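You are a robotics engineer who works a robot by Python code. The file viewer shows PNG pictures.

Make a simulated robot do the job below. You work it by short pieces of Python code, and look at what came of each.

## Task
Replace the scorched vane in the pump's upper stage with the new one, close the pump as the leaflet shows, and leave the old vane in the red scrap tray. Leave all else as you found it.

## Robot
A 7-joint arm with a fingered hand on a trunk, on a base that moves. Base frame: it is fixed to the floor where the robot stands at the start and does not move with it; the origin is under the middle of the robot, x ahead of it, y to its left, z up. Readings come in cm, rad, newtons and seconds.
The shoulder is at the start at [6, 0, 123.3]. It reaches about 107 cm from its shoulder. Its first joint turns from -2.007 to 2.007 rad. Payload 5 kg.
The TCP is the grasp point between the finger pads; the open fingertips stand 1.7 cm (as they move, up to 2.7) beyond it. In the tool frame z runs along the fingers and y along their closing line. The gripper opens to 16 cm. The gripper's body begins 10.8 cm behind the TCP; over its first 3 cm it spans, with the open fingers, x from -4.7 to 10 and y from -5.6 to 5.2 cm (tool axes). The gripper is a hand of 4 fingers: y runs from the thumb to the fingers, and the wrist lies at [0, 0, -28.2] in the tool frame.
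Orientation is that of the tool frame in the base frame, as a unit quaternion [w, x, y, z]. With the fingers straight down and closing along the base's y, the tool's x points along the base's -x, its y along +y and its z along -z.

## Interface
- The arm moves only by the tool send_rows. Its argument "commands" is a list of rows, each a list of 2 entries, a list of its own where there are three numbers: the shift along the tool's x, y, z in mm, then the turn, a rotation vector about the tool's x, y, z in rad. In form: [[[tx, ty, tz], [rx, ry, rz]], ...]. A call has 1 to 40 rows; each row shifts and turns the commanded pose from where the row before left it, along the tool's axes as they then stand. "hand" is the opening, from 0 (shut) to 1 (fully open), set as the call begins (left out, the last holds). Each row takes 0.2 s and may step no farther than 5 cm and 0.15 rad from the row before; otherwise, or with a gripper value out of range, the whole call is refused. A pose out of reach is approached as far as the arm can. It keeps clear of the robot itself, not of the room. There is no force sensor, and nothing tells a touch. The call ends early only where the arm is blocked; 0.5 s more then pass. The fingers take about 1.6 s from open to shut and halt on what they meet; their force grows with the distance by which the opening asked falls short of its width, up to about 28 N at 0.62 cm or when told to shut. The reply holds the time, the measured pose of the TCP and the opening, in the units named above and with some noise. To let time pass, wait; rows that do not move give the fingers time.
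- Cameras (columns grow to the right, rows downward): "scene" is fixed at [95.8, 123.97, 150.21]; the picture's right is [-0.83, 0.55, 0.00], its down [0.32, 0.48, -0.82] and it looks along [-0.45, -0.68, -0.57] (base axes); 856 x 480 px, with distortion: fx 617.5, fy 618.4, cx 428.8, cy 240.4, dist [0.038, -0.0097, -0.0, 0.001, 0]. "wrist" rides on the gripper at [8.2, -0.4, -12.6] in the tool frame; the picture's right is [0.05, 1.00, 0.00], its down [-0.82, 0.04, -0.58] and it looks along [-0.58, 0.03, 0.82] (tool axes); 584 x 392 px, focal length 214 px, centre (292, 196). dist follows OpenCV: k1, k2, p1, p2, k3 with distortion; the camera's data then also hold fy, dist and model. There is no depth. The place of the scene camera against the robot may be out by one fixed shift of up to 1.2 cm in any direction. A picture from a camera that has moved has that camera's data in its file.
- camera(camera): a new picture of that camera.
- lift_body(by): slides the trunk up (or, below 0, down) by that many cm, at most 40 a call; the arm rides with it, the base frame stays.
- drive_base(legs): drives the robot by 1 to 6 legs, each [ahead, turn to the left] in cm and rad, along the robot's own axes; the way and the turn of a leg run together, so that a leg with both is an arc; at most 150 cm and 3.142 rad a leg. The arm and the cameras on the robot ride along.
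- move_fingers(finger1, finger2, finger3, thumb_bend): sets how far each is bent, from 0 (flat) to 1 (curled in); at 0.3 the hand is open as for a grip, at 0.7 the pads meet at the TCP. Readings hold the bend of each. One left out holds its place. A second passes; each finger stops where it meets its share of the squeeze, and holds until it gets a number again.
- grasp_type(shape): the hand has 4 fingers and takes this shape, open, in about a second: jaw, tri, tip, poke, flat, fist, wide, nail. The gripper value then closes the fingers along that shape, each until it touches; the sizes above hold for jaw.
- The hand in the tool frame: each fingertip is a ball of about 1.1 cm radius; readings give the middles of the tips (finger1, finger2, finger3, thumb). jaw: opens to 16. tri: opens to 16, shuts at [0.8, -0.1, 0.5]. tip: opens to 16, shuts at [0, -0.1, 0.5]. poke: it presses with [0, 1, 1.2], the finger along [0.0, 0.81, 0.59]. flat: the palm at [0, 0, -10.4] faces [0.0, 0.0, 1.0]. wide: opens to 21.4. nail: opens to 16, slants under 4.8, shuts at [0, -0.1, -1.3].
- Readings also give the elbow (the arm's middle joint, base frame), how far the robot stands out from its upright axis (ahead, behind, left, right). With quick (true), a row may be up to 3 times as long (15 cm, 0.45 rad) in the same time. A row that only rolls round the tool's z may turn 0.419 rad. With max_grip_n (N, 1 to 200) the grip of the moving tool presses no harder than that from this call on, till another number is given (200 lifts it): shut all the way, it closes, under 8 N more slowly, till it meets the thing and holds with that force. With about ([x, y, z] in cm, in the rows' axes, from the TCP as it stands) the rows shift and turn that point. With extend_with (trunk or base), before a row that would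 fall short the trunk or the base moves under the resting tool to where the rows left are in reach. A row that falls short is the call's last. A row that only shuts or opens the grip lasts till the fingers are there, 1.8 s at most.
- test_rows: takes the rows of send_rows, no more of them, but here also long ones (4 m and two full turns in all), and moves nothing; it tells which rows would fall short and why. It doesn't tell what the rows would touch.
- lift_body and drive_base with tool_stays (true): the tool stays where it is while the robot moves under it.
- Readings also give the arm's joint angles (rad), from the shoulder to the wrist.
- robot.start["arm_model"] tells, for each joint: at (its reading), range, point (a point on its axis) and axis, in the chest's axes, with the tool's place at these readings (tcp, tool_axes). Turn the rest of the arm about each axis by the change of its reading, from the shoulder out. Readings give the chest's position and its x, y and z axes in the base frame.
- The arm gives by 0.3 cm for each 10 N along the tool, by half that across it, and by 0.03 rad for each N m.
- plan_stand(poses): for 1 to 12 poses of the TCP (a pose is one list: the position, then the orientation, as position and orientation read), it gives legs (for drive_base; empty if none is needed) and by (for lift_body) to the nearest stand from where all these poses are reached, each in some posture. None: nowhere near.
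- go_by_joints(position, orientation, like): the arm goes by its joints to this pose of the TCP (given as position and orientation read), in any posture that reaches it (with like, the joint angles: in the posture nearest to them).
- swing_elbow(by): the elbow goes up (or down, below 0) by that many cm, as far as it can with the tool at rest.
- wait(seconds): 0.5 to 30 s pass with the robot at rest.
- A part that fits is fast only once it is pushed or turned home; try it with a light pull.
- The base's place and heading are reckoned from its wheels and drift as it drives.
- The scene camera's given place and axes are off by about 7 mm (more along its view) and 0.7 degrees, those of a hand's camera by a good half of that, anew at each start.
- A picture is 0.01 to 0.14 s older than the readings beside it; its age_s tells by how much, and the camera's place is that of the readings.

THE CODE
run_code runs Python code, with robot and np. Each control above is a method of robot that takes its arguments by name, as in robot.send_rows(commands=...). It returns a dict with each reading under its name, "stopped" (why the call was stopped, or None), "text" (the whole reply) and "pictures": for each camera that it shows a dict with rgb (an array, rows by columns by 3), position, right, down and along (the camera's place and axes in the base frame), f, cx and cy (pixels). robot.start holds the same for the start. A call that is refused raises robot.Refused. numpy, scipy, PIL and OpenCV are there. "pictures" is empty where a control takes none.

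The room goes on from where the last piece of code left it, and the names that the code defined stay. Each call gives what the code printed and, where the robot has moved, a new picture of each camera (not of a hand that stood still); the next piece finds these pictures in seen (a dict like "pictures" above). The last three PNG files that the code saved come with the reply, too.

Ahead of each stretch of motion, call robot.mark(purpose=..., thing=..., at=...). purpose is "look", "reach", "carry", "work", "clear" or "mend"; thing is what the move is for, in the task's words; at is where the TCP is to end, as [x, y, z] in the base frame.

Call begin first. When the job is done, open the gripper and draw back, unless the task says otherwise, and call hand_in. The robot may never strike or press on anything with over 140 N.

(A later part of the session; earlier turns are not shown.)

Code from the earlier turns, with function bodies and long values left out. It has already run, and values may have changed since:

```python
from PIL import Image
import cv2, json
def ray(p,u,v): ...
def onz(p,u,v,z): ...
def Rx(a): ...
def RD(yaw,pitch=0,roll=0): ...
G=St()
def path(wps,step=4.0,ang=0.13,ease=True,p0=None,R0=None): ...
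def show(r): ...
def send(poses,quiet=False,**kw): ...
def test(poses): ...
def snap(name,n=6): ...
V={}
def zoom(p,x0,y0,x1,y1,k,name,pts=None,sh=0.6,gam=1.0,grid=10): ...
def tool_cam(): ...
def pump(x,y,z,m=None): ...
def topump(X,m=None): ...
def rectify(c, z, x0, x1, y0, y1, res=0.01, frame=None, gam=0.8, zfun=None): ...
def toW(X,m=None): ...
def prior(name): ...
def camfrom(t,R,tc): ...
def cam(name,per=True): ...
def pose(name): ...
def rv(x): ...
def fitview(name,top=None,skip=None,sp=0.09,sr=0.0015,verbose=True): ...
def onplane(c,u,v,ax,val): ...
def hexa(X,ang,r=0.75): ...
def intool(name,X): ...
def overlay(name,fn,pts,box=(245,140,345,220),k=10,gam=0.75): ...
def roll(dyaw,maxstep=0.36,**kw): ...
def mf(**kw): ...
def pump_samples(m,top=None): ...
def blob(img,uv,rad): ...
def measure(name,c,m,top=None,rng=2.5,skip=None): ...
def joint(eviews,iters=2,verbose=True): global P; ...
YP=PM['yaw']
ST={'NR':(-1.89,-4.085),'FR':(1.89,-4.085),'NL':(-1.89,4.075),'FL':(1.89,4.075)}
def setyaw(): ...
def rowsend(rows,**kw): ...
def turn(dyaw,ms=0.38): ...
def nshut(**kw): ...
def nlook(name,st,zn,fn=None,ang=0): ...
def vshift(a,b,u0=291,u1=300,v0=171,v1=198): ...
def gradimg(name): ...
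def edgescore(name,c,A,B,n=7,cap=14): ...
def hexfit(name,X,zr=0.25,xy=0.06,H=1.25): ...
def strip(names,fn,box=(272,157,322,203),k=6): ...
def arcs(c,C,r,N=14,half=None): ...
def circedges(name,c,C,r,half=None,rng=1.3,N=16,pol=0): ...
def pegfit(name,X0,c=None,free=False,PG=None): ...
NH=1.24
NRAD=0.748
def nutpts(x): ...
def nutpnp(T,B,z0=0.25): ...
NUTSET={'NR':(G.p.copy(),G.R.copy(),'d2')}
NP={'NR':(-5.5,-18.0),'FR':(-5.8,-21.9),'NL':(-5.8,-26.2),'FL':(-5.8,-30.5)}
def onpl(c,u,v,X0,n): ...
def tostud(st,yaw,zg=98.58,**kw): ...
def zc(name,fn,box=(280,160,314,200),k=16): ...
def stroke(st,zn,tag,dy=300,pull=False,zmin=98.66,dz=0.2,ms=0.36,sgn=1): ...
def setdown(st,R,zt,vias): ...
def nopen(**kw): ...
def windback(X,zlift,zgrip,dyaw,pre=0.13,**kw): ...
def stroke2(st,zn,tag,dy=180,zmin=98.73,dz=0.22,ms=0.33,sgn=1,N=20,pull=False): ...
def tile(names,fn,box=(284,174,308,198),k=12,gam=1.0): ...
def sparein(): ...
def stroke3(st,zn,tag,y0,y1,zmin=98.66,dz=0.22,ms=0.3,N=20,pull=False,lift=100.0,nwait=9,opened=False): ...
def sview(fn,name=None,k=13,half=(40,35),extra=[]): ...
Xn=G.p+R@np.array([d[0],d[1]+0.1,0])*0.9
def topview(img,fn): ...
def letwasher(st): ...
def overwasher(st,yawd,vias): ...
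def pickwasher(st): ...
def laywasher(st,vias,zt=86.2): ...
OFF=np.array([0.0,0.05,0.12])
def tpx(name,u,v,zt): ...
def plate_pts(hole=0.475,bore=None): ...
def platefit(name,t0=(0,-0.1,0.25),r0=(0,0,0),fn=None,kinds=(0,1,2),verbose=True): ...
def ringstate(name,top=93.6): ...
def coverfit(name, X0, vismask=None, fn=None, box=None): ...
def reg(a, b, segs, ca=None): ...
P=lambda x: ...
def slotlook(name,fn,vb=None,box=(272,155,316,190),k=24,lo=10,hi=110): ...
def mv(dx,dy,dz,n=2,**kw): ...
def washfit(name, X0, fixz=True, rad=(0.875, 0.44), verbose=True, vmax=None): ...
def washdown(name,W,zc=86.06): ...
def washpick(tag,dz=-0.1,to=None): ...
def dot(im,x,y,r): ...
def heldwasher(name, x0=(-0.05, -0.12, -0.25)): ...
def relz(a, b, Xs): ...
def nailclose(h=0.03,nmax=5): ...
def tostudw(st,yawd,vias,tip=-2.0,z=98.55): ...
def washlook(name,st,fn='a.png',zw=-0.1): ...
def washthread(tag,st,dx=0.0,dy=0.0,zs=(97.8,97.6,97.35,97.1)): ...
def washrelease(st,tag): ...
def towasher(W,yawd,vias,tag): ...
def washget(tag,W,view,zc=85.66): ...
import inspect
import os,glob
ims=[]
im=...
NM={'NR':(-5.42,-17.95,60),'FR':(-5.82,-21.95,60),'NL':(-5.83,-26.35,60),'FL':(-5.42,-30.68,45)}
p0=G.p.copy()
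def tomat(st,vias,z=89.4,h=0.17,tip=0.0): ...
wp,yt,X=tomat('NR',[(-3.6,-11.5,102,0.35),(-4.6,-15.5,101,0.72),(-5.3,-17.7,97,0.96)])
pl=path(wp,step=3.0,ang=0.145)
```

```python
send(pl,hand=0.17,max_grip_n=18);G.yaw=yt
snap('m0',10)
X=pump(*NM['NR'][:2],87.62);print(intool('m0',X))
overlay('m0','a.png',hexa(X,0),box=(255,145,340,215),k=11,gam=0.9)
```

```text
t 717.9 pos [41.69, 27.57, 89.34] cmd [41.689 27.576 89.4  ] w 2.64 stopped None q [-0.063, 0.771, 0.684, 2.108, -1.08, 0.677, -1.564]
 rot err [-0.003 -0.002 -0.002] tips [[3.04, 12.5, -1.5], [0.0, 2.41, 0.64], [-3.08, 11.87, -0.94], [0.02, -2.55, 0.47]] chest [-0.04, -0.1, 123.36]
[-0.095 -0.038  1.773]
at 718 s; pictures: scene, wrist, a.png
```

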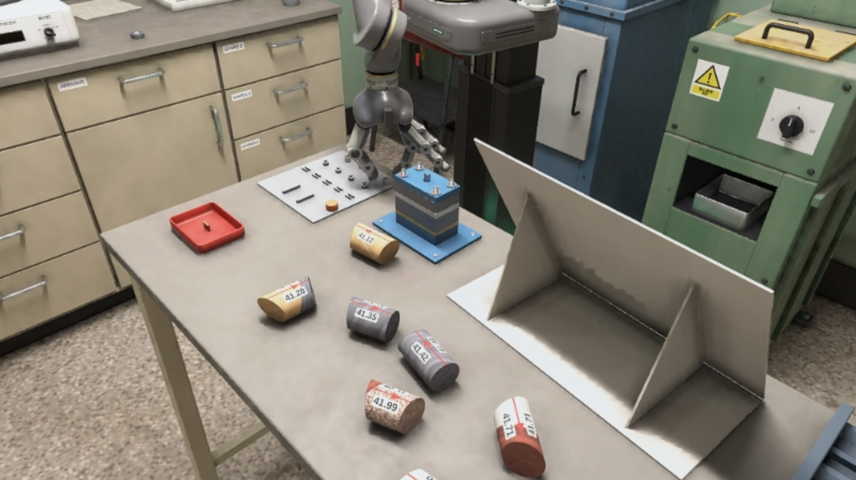

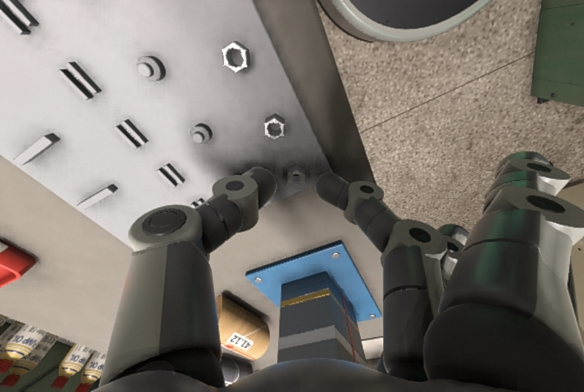

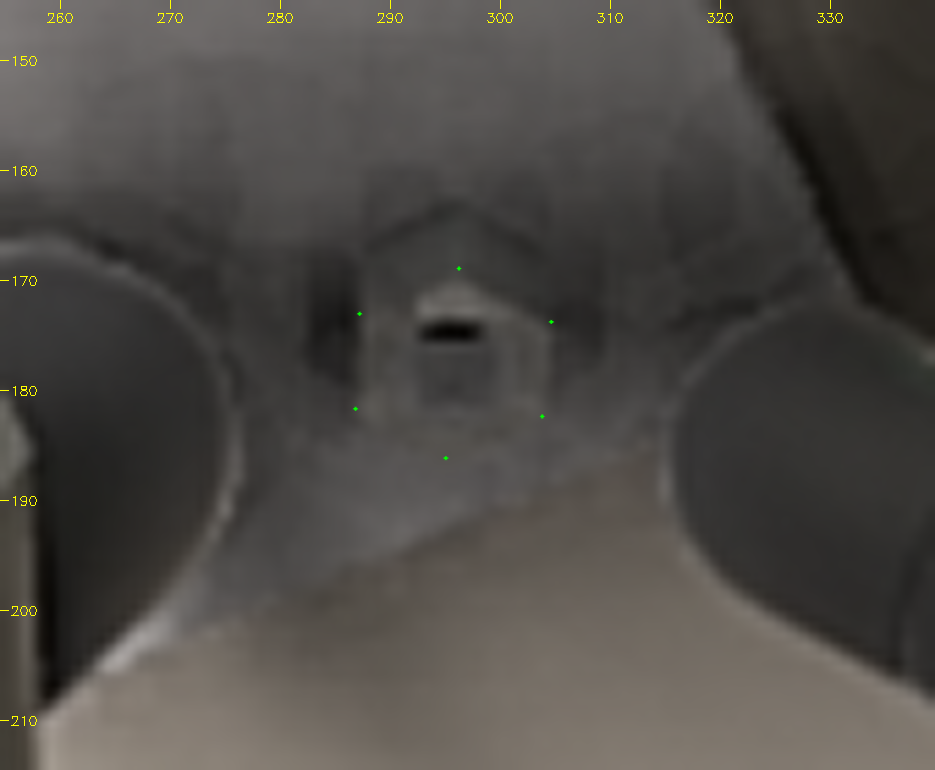

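```python
def nutget(tag,dx,dy,zc=88.47,N=18,nw=5):
    d=G.R@np.array([dx,dy,0]);X=G.p+d;X[2]=0
    send([(X+[0,0,z],G.R) for z in (zc+0.45,zc+0.12,zc)],quiet=True);show(G.last)
    snap(tag+'a',4)
    p0=G.p.copy();r=send([(p0+[0,0,0.011*(i%2)],G.R) for i in range(nw)],hand=0.0,max_grip_n=N)
    snap(tag+'b',4)
    return r
nutget('m1',-0.12,0.0)
strip(['m1a','m1b'],'a.png',box=(265,155,328,210),k=10)
```

```text
t 718.8 pos [41.78, 27.71, 88.55] cmd [41.73  27.689 88.47 ] w 2.64 stopped None q [-0.08, 0.789, 0.665, 2.101, -1.096, 0.663, -1.543]
 rot err [-0.002 -0.004 -0.002] tips [[3.04, 12.5, -1.5], [0.0, 2.41, 0.64], [-3.05, 12.49, -1.48], [0.02, -2.55, 0.47]] chest [-0.03, -0.09, 123.36]
t 721.1 pos [41.57, 27.74, 88.92] cmd [41.73  27.689 88.47 ] w 0.62 stopped None q [-0.079, 0.782, 0.67, 2.101, -1.091, 0.668, -1.545]
 rot err [-0.001 -0.006 -0.002] tips [[3.02, 9.92, 0.27], [-0.02, 0.17, 0.15], [-2.99, 9.6, 0.43], [0.03, -1.3, 0.3]] chest [-0.09, -0.13, 123.37]
at 721 s; pictures: scene, wrist, a.png
```

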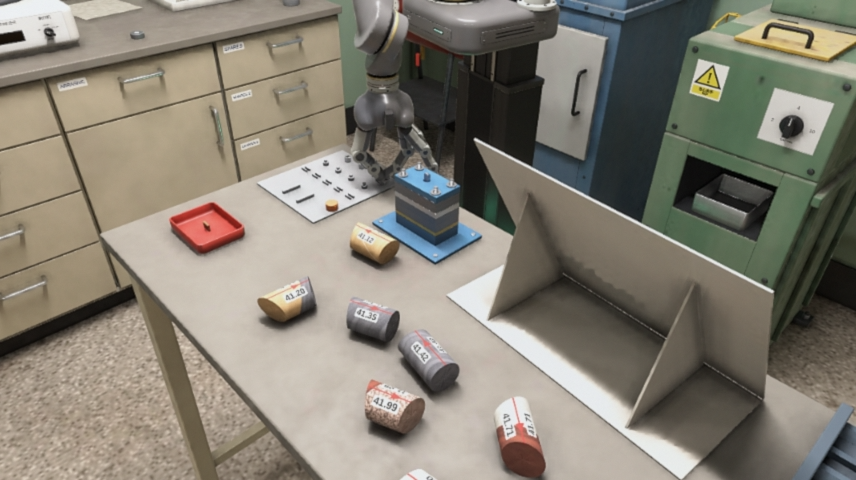

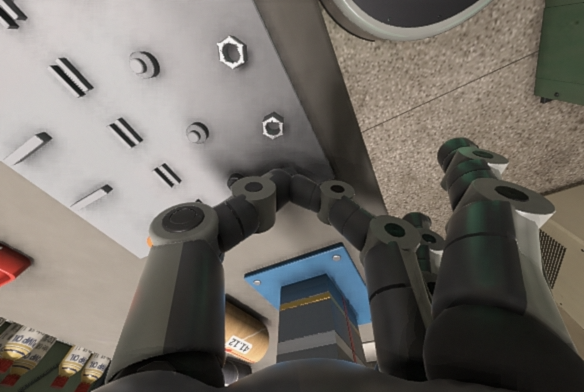

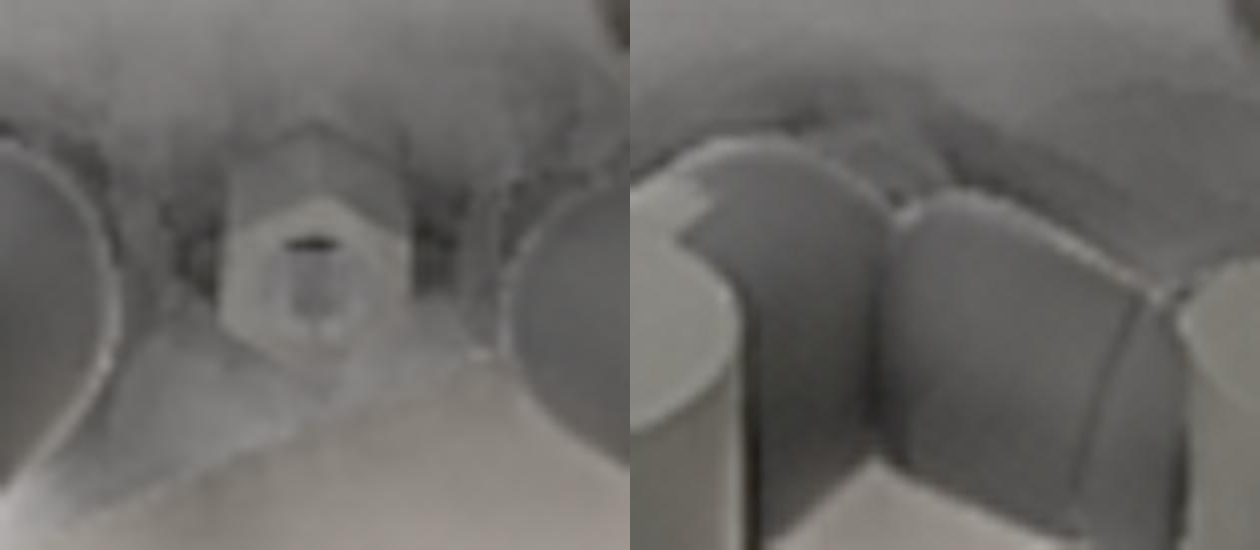

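```python
robot.mark(purpose='mend',thing='near right nut',at=[float(x) for x in G.p+[0,0,1.3]])
p0=G.p.copy();send([(p0+[0,0,0.6],G.R),(p0+[0,0,1.2],G.R)],quiet=True)
R=RD(G.yaw)@Rx(np.radians(-3.5))
send([(p0+[0,0,1.3],R),(p0+[0,0,1.31],R),(p0+[0,0,1.3],R),(p0+[0,0,1.31],R)],hand=0.17)
snap('m2',10)
X=pump(*NM['NR'][:2],87.62);print(intool('m2',X))
overlay('m2','a.png',hexa(X,0),box=(255,145,340,215),k=11,gam=0.8)
```

```text
t 723.3 pos [41.65, 27.7, 89.96] cmd [41.73  27.689 89.78 ] w 2.73 stopped None q [-0.007, 0.798, 0.731, 2.077, -1.023, 0.73, -1.672]
 rot err [ 0.001 -0.001 -0.002] tips [[2.95, 12.15, -1.12], [0.04, 2.38, 0.56], [-3.02, 12.51, -1.55], [0.01, -2.59, 0.42]] chest [-0.04, -0.11, 123.36]
[ 0.031 -0.156  2.302]
at 723 s; pictures: scene, wrist, a.png
```

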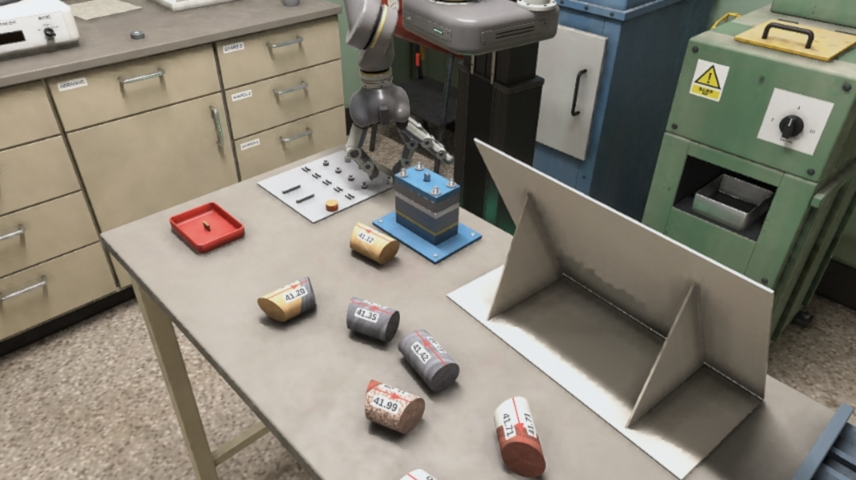

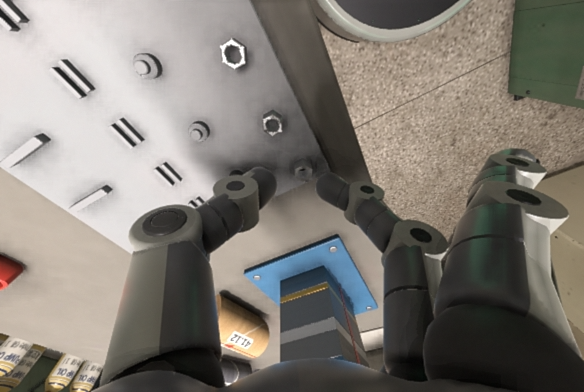

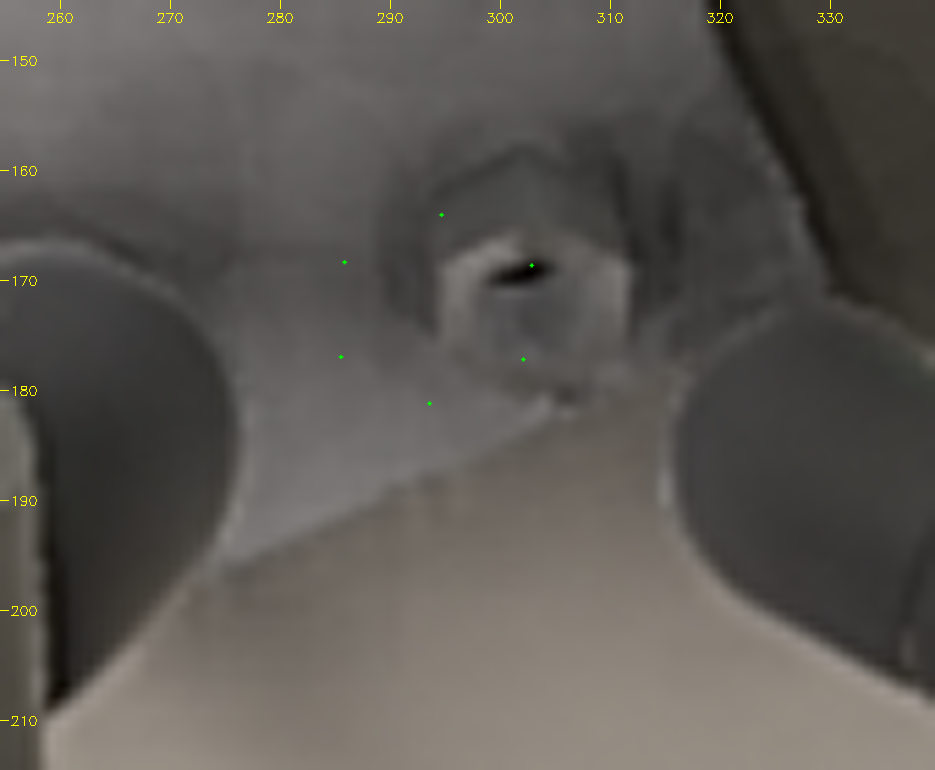

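```python
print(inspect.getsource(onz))
c=cam('m2')
Xn=onz(c,(303.1,172.7),87.62);print(topump(Xn),intool('m2',Xn))
print(hexfit('m2',Xn,zr=0.2))
im=rectify(c,86.4,-10,-2,-21,-14,res=0.01,gam=0.7)
for x in range(-10,-1):
    cv2.putText(im,str(x),(3,int((-2-x)/0.01)+5),0,0.5,(255,255,0),1)
for y in range(-21,-13):
    cv2.putText(im,str(y),(int((-14-y)/0.01)-12,14),0,0.5,(255,255,0),1)
Image.fromarray(im).save('a.png')
print(topump(onz(c,(303,157.5),86.4)))
for n in ['dNL','dFL','d2','d3','g11d','h13c','fup','n1up']:
    r=V[n]['r'];print(n,r['position'],r['gripper_width'],r['fingertips'][1],r['fingertips'][3])
strip(['n1up','fup','g11d','h13c','d2','d3','dNL','dFL'],'b.png',box=(268,155,326,208),k=6)
```

```text
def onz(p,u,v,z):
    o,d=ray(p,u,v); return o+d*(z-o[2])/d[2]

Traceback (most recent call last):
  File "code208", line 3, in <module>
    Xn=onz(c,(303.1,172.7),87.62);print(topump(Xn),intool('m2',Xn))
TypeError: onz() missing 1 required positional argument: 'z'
at 723 s; pictures: none, as the robot has not moved
```

```python
c=cam('m2')
Xn=onz(c,303.1,172.7,87.62);print(topump(Xn),intool('m2',Xn))
print(hexfit('m2',Xn,zr=0.2))
im=rectify(c,86.4,-10,-2,-21,-14,res=0.01,gam=0.7)
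for x in range(-10,-1):
    cv2.putText(im,str(x),(3,int((-2-x)/0.01)+5),0,0.5,(255,255,0),1)
for y in range(-21,-13):
    cv2.putText(im,str(y),(int((-14-y)/0.01)-12,14),0,0.5,(255,255,0),1)
Image.fromarray(im).save('a.png')
print(topump(onz(c,303,157.5,86.4)))
for n in ['n1up','fup','g11d','h13c','d2','d3','dNL','dFL']:
    r=V[n]['r'];print(n,r['position'],r['gripper_width'],r['fingertips'][1],r['fingertips'][3])
strip(['n1up','fup','g11d','h13c','d2','d3','dNL','dFL'],'b.png',box=(268,155,326,208),k=6)
```

```text
[ -6.036 -17.622  87.62 ] [0.053 0.54  2.345]
[ 2.74  0.   87.62  0.    0.  ]
[ -6.443 -18.207  86.4  ]
n1up [42.66, 41.86, 101.59] 12.87 [-0.08, 1.69, 0.82] [0.02, -1.53, 0.41]
fup [46.42, 42.62, 101.6] 12.78 [-0.05, 1.79, 0.83] [-0.01, -1.43, 0.45]
g11d [41.01, 49.96, 99.94] 13.19 [0.06, 1.57, 0.83] [0.0, -1.58, 0.39]
h13c [45.05, 50.55, 99.35] 10.79 [0.0, 1.35, 0.55] [0.05, -1.67, 0.29]
d2 [41.7, 27.65, 88.55] 13.84 [0.01, 2.08, 0.68] [0.03, -2.62, 0.37]
d3 [42.03, 23.73, 88.34] 13.66 [-0.07, 1.91, 0.61] [0.06, -2.33, 0.42]
dNL [42.79, 19.3, 88.54] 14.06 [-0.03, 1.92, 0.85] [0.06, -2.61, 0.49]
dFL [43.55, 15.34, 88.38] 11.48 [-0.07, 2.51, 0.57] [-0.02, -2.51, 0.39]
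at 723 s; pictures: a.png, b.png
```

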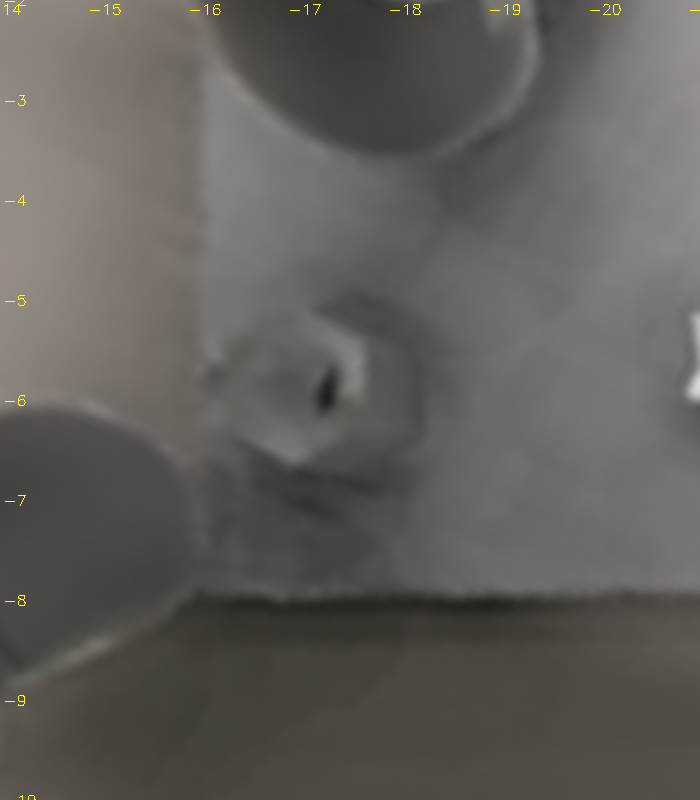

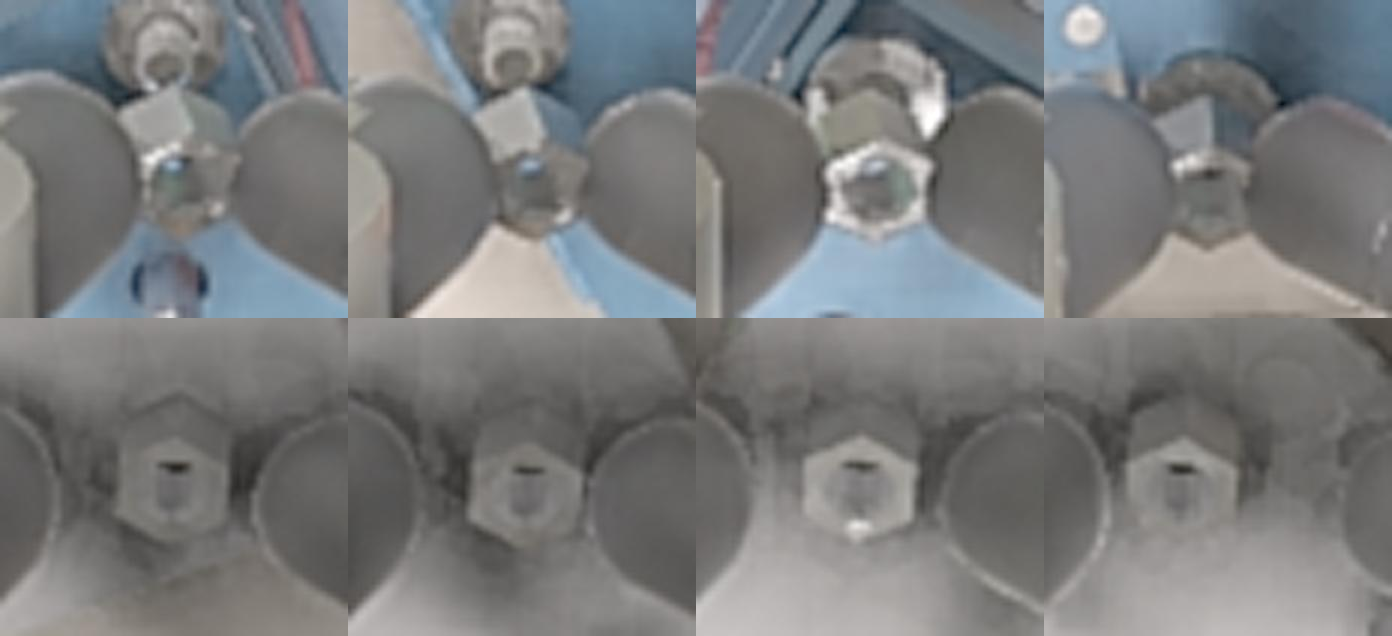

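```python
def nutdown(tag,Xn,view,zc=88.15,h=0.115,yc=-0.08):
    t,R=pose(view);goal=Xn-R@np.array([0,yc,0.75]);d=goal-t;X=G.p+d;X[2]=0
    z0=G.p[2];zs=[z for z in(89.75,89.3) if z<z0]+[zc+0.6,zc+0.2,zc]
    send([(X+[0,0,z],G.R) for z in zs],hand=h)
    snap(tag,6)
nutdown('m3',Xn,'m2')
print(intool('m3',Xn));overlay('m3','a.png',hexa(Xn,0),box=(265,155,328,210),k=12,gam=0.7)
```

```text
t 724.7 pos [41.08, 27.75, 88.59] cmd [41.039 27.883 88.15 ] w 1.84 stopped None q [-0.042, 0.817, 0.698, 2.087, -1.047, 0.688, -1.616]
 rot err [ 0.005 -0.    -0.002] tips [[2.99, 12.49, -1.56], [-0.01, 1.97, 0.59], [-3.07, 12.42, -1.37], [-0.04, -2.0, 0.25]] chest [-0.08, -0.12, 123.37]
[-0.088 -0.018  0.922]
at 725 s; pictures: scene, wrist, a.png
```

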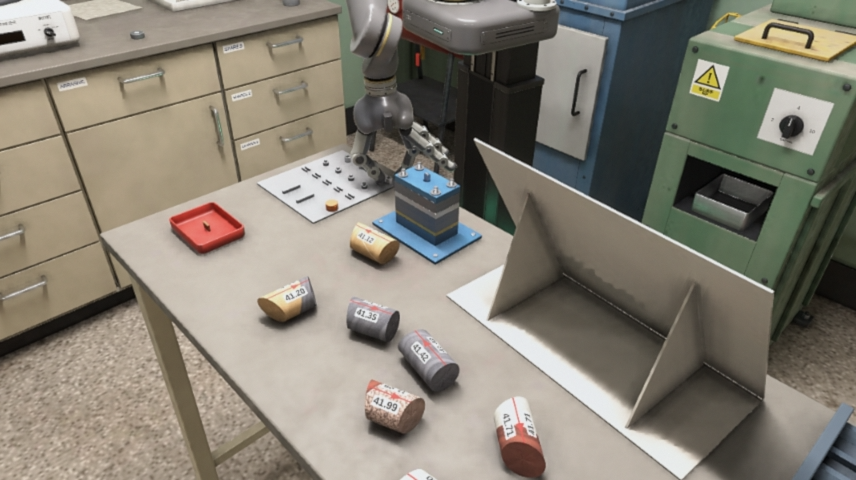

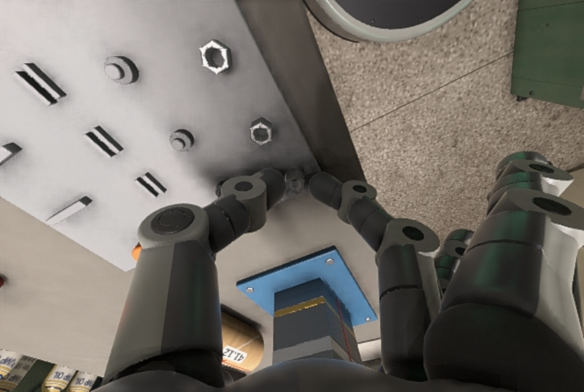

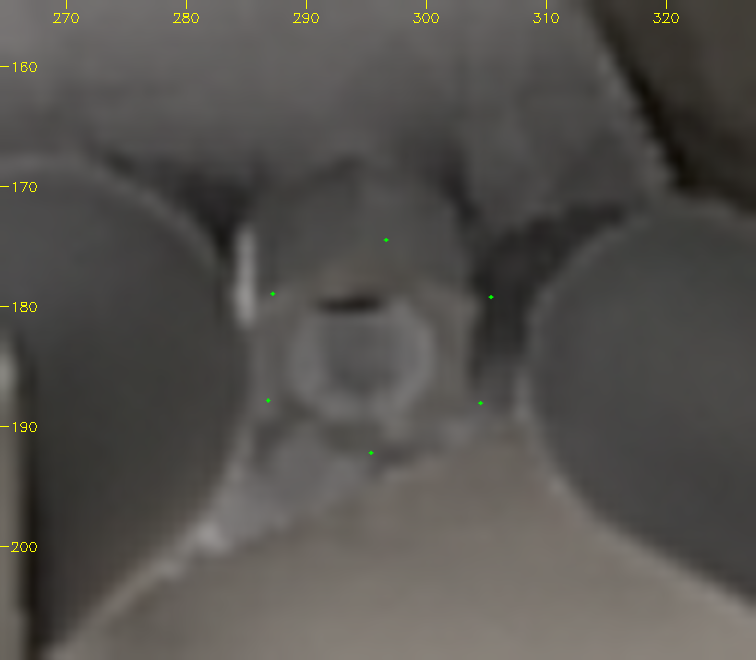

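```python
d=G.R@np.array([-0.08,-0.22,0]);d[2]=0;p0=G.p.copy()
send([(p0+[0,0,0.65],G.R),(p0+d+[0,0,0.7],G.R),(p0+d+[0,0,0.3],G.R),(p0+d+[0,0,0.0],G.R)])
snap('m4',6)
print(intool('m4',Xn));overlay('m4','a.png',hexa(Xn,0),box=(265,155,328,210),k=12,gam=0.7)
```

```text
t 725.9 pos [41.37, 27.86, 88.5] cmd [41.272 27.884 88.15 ] w 1.96 stopped None q [-0.04, 0.817, 0.696, 2.08, -1.047, 0.691, -1.62]
 rot err [ 0.007 -0.003 -0.001] tips [[2.99, 12.49, -1.56], [-0.01, 1.97, 0.59], [-2.94, 12.31, -1.23], [0.0, -2.18, 0.45]] chest [-0.05, -0.13, 123.37]
[0.095 0.285 0.81 ]
at 726 s; pictures: scene, wrist, a.png
```

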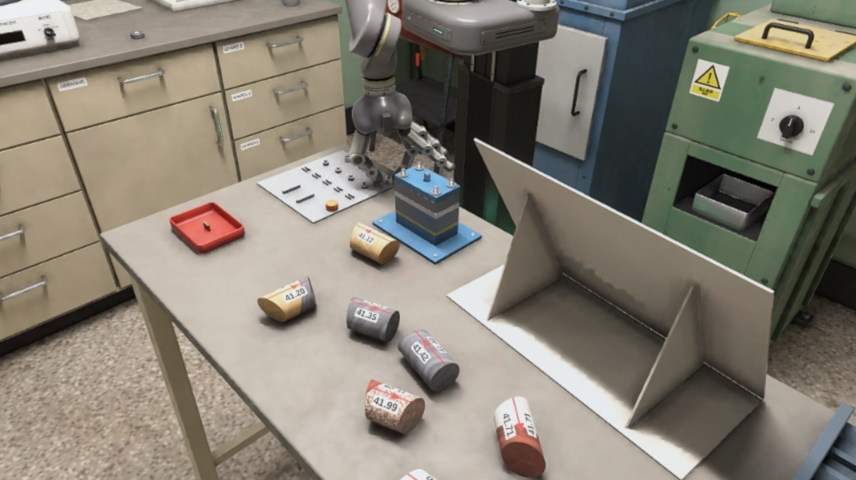

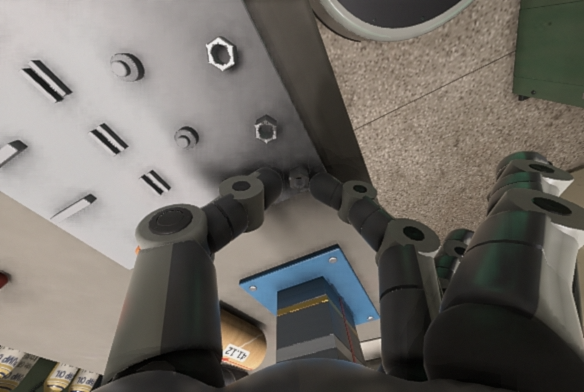

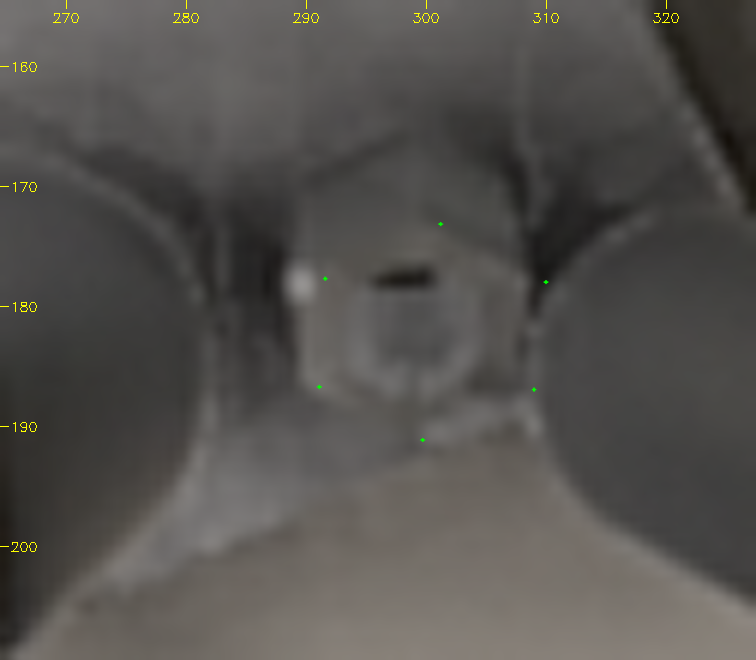

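```python
def nutclose(N=6,h=0.0,nmax=3):
    for i in range(nmax):
        r=send([(G.p+[0,0,0.012],G.R)],quiet=True,**(dict(hand=h,max_grip_n=N) if i==0 else {}))
        ft=r['fingertips'];print(r['t'],r['gripper_width'],ft[0],ft[1],ft[3],r['position'])
        if r['gripper_width']<1.35 and i>=1: break
nutclose(6)
snap('m5',6);zoom(V['m5'],265,155,328,210,12,'a.png',gam=0.7)
```

```text
727.2 1.17 [2.97, 11.43, -0.62] [0.05, 1.39, 0.6] [0.01, -1.79, 0.35] [41.29, 27.95, 88.35]
727.9 1.12 [2.93, 9.7, 0.45] [0.05, 1.39, 0.6] [0.01, -1.79, 0.35] [41.3, 27.94, 88.37]
at 728 s; pictures: scene, wrist, a.png
```

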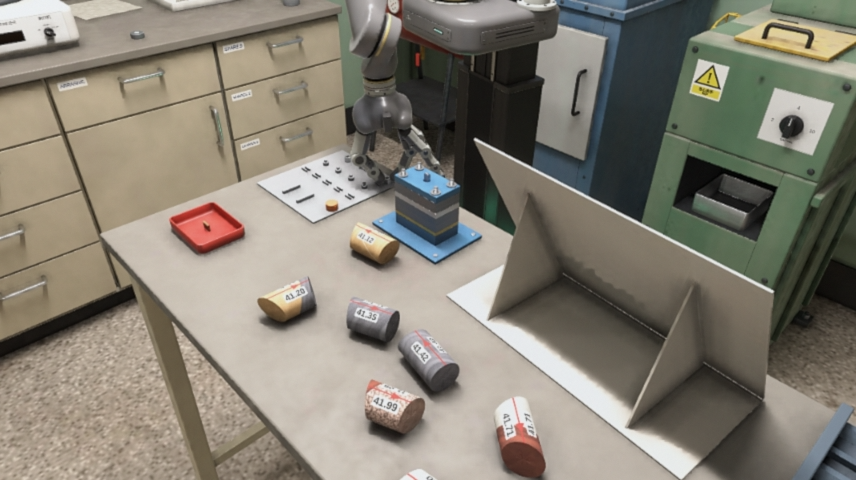

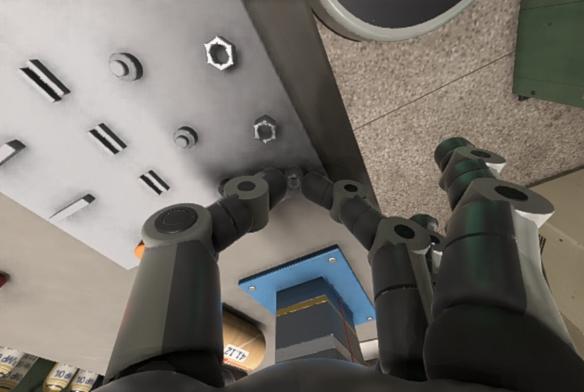

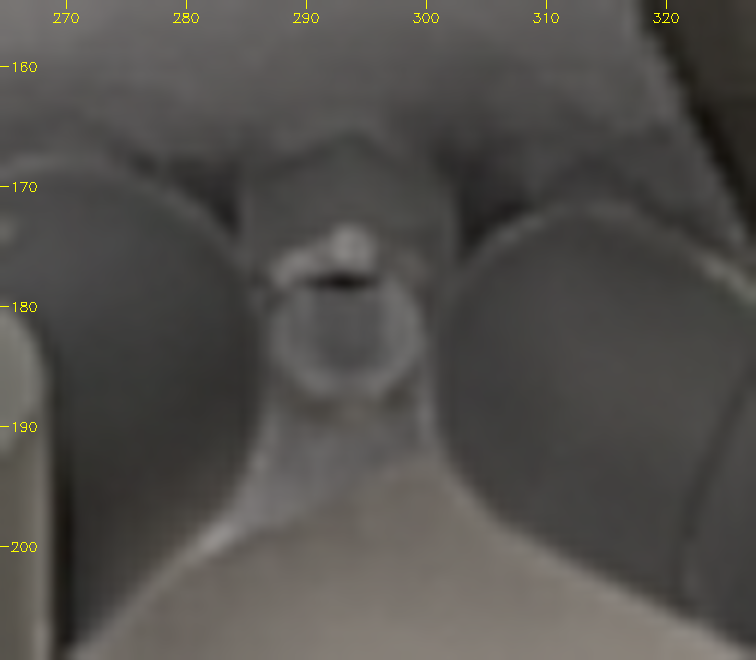

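```python
robot.mark(purpose='carry',thing='near right nut',at=[float(x) for x in pump(*ST['NR'],99.6)])
p0=G.p.copy();send([(p0+[0,0,z],G.R) for z in(0.45,1.0,1.8)])
snap('m6',10);zoom(V['m6'],268,157,322,203,15,'a.png',gam=0.6)
print(NRAD,NH)
```

```text
t 729.0 pos [41.07, 27.83, 89.99] cmd [41.272 27.884 89.974] w 0.0 stopped None q [-0.014, 0.789, 0.731, 2.087, -1.018, 0.723, -1.658]
 rot err [-0.001  0.001 -0.003] tips [[2.98, 11.85, -1.02], [-0.03, 0.87, 0.66], [-2.94, 11.78, -1.02], [0.01, -1.34, 0.36]] chest [-0.03, -0.1, 123.36]
0.748 1.24
at 729 s; pictures: scene, wrist, a.png
```

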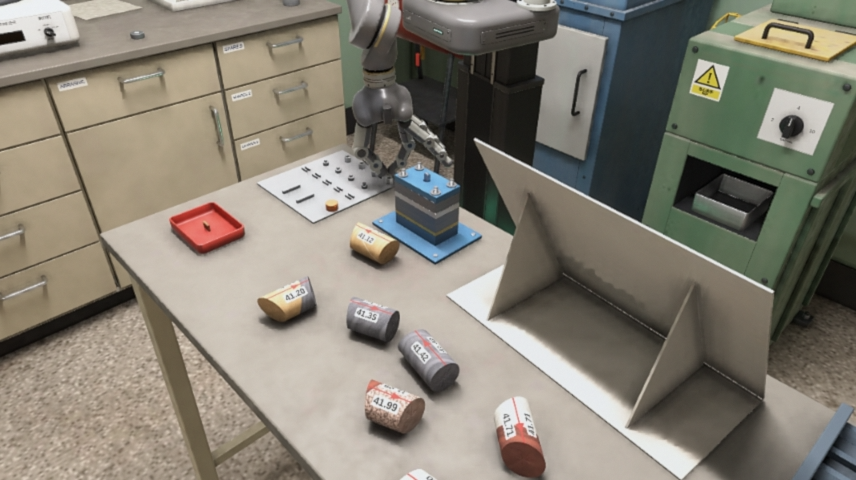

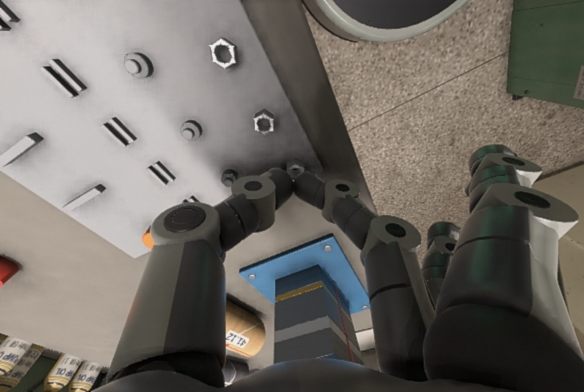

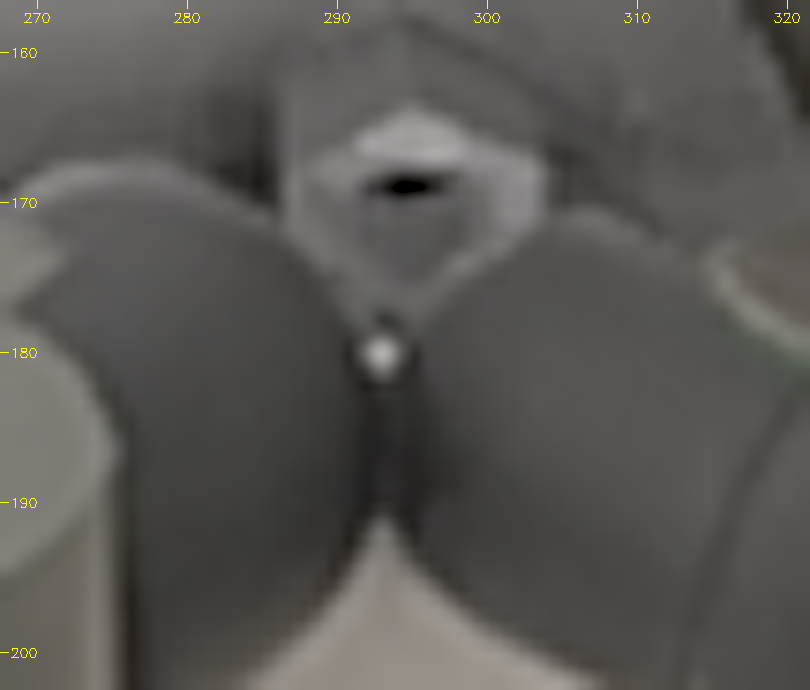

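```python
tc=tool_cam()
def onx(u,v,x):
    o,d=ray(tc,u,v);return o+d*(x-o[0])/d[0]
zoom(V['z2'],190,155,410,255,6,'a.png',gam=0.7)
zoom(V['m5'],190,155,410,255,6,'b.png',gam=0.7)
for n,pp in (('z2',[(226,188),(362,195)]),('m5',[(246,187),(350,188)])):
    for x in(1.0,1.3):
        print(n,x,[onx(*q,x) for q in pp],V[n]['r']['fingertips'][3],V[n]['r']['fingertips'][1])
c=cam('m6');Xn=onz(c,294.6,172.3,87.62);print(topump(Xn),hexfit('m6',Xn,zr=0.1))
```

```text
z2 1.0 [array([ 1.   , -4.24 , -1.679]), array([ 1.   ,  3.788, -1.826])] [-0.02, -1.84, -1.42] [-0.06, 1.38, -1.21]
z2 1.3 [array([ 1.3  , -4.087, -2.134]), array([ 1.3  ,  3.596, -2.274])] [-0.02, -1.84, -1.42] [-0.06, 1.38, -1.21]
m5 1.0 [array([ 1.   , -3.105, -1.482]), array([ 1.   ,  3.233, -1.104])] [0.01, -1.79, 0.35] [0.05, 1.39, 0.6]
m5 1.3 [array([ 1.3  , -3.001, -1.945]), array([ 1.3  ,  3.065, -1.583])] [0.01, -1.79, 0.35] [0.05, 1.39, 0.6]
[ -6.03  -17.701  87.62 ] [ 2.997 -3.    87.52   0.     0.   ]
at 729 s; pictures: a.png, b.png
```

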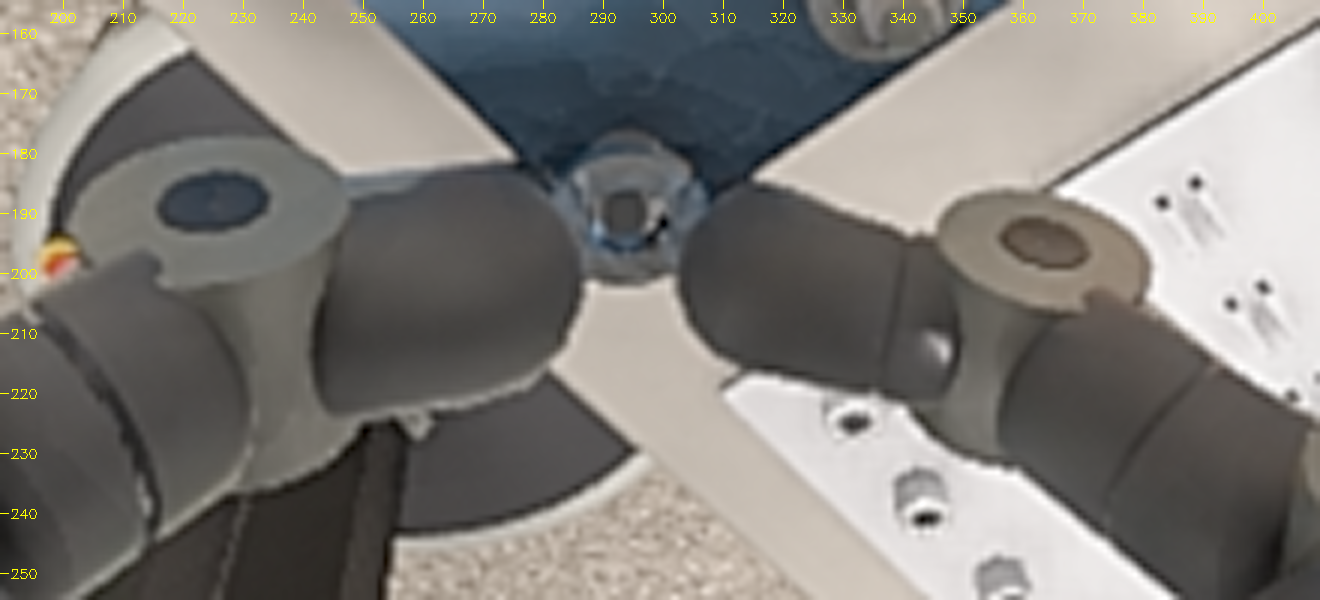

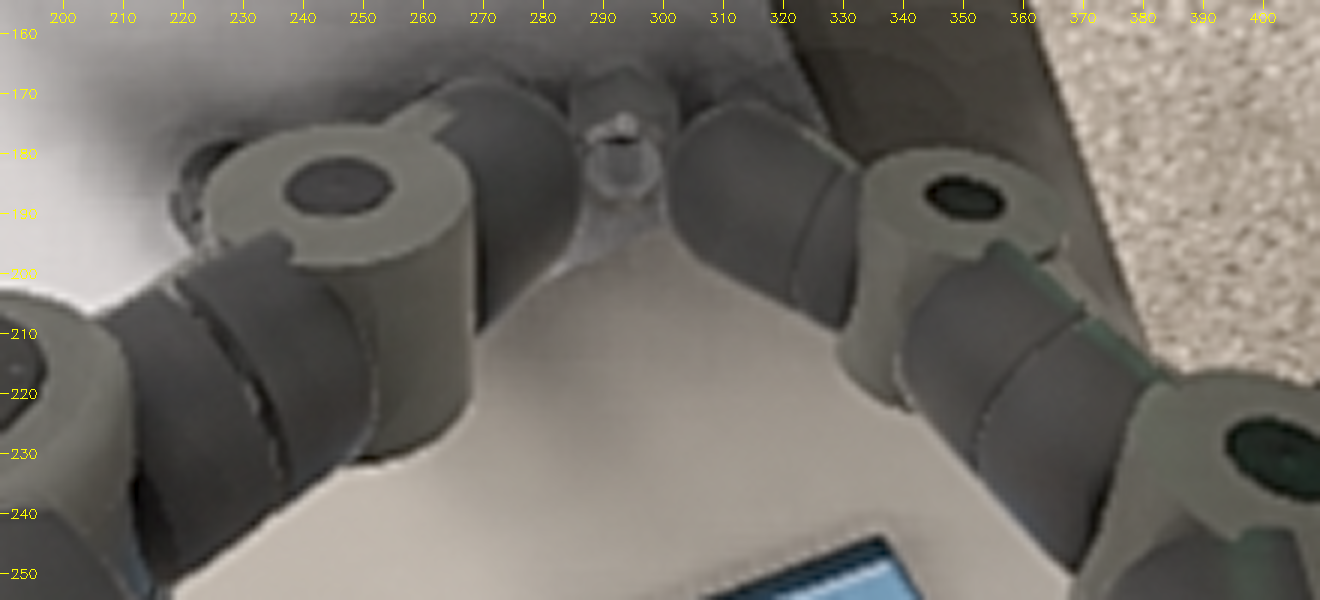

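```python
robot.mark(purpose='mend',thing='near right nut',at=[float(x) for x in np.r_[Xn[:2],86.4]])
yt=YP+np.radians(117);X=np.r_[Xn[:2],0]-np.array([-0.03,0.03,0]);T=Rx(np.radians(-3))
send(path([(X+[0,0,92.2],RD(YP+np.radians(78))@T)],step=1.2,ang=0.13),quiet=True)
G.last=robot.grasp_type(shape='nail')
R=RD(yt)@T
pl=path([(X+[0,0,90.9],R)],step=1,ang=0.09);print(len(pl))
pl+=[(X+[0,0,z],R) for z in(90.3,89.4,88.6,88.0,87.8)]
print(test(pl))
send(pl,hand=0.145,max_grip_n=5);G.yaw=yt
snap('m7',8);print(intool('m7',Xn));overlay('m7','a.png',hexa(Xn,np.radians(-3)),box=(260,155,332,220),k=11,gam=0.7)
```

```text
8
13 every row is in reach
fingertips at the last pose, as now bent (base frame): [[33.0, 18.0, 89.9], [34.0, 22.5, 87.6], [29.6, 22.9, 89.7], [47.9, 33.0, 86.7]]
None
t 734.1 pos [41.03, 27.71, 87.84] cmd [41.074 27.735 87.8  ] w 2.3 stopped None q [0.016, 0.899, 0.803, 2.068, -1.25, 0.831, -2.517]
 rot err [ 0.002 -0.006 -0.003] tips [[3.03, 12.28, -1.28], [-0.04, 1.87, -1.38], [-3.0, 12.3, -1.23], [0.03, -2.44, -1.5]] chest [-0.04, -0.09, 123.38]
[-0.141 -0.023  0.225]
at 734 s; pictures: scene, wrist, a.png
```

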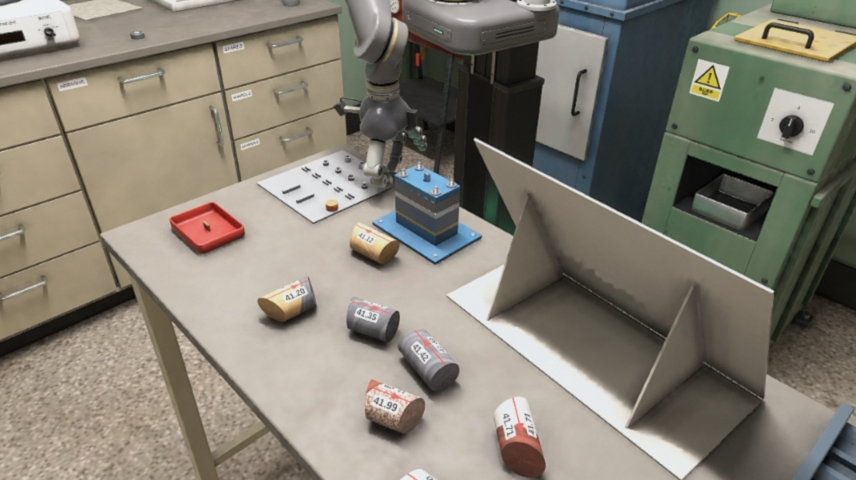

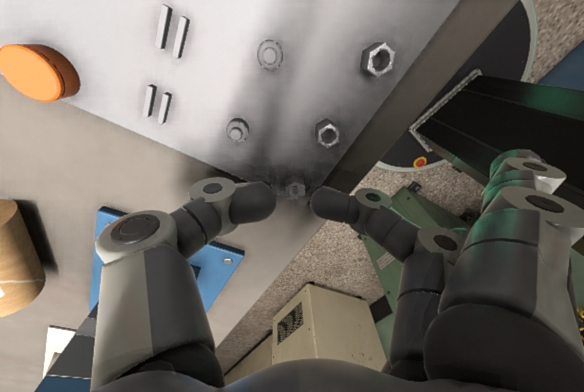

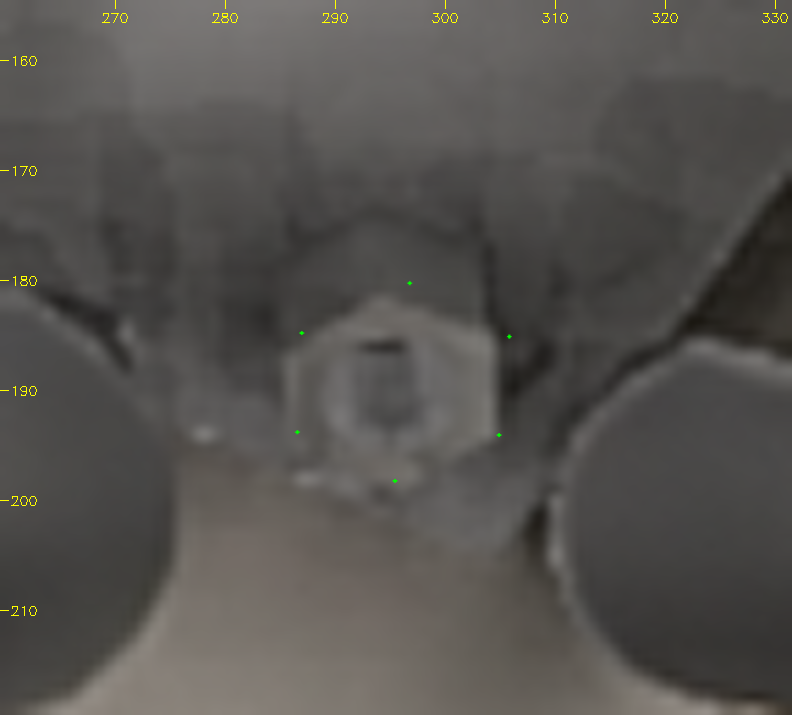

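```python
def nutpick(tag,dx,dy,zc=86.08,tip=-1.5):
    d=G.R@np.array([dx,dy,0]);X=G.p+d;X[2]=0;R=RD(G.yaw)@Rx(np.radians(tip))
    send([(X+[0,0,z],R) for z in (87.4,86.8,86.35,zc)])
    snap(tag+'a',4)
    for i in range(4):
        r=send([(G.p+[0,0,0.012 if i else 0.03],G.R)],quiet=True,**(dict(hand=0.0,max_grip_n=5) if i==0 else {}))
        ft=r['fingertips'];print(r['t'],r['gripper_width'],ft[0],ft[1],ft[3],r['position'])
        if r['gripper_width']<1.4 and i>=1: break
    snap(tag+'b',4)
    p0=G.p.copy();send([(p0+[0,0,z],G.R) for z in(0.5,1.1,1.9)])
    snap(tag+'c',10)
    strip([tag+'a',tag+'b',tag+'c'],'a.png',box=(265,168,325,225),k=8)
nutpick('m8',-0.19,0.13)
```

```text
t 735.3 pos [40.81, 28.0, 86.43] cmd [40.856 27.808 86.08 ] w 2.3 stopped None q [-0.009, 0.909, 0.766, 2.087, -1.302, 0.763, -2.429]
 rot err [ 0.004 -0.004 -0.003] tips [[3.01, 12.55, -1.5], [0.0, 2.17, -1.19], [-2.91, 12.54, -1.52], [-0.01, -2.31, -1.4]] chest [-0.06, 0.07, 123.32]
736.2 1.05 [3.01, 12.55, -1.5] [-0.04, 1.49, -1.26] [0.03, -1.92, -1.39] [40.85, 28.02, 86.44]
736.9 1.0 [3.01, 10.77, -0.17] [-0.06, 1.49, -1.17] [0.0, -1.94, -1.51] [40.78, 27.95, 86.41]
t 738.0 pos [40.72, 27.8, 88.09] cmd [40.856 27.808 88.022] w 0.91 stopped None q [0.014, 0.876, 0.798, 2.098, -1.265, 0.789, -2.468]
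 rot err [ 0.003 -0.006 -0.001] tips [[3.05, 9.91, 0.15], [-0.06, 1.49, -1.17], [-2.94, 9.99, 0.17], [0.0, -1.94, -1.51]] chest [-0.02, 0.08, 123.31]
at 738 s; pictures: scene, wrist, a.png
```

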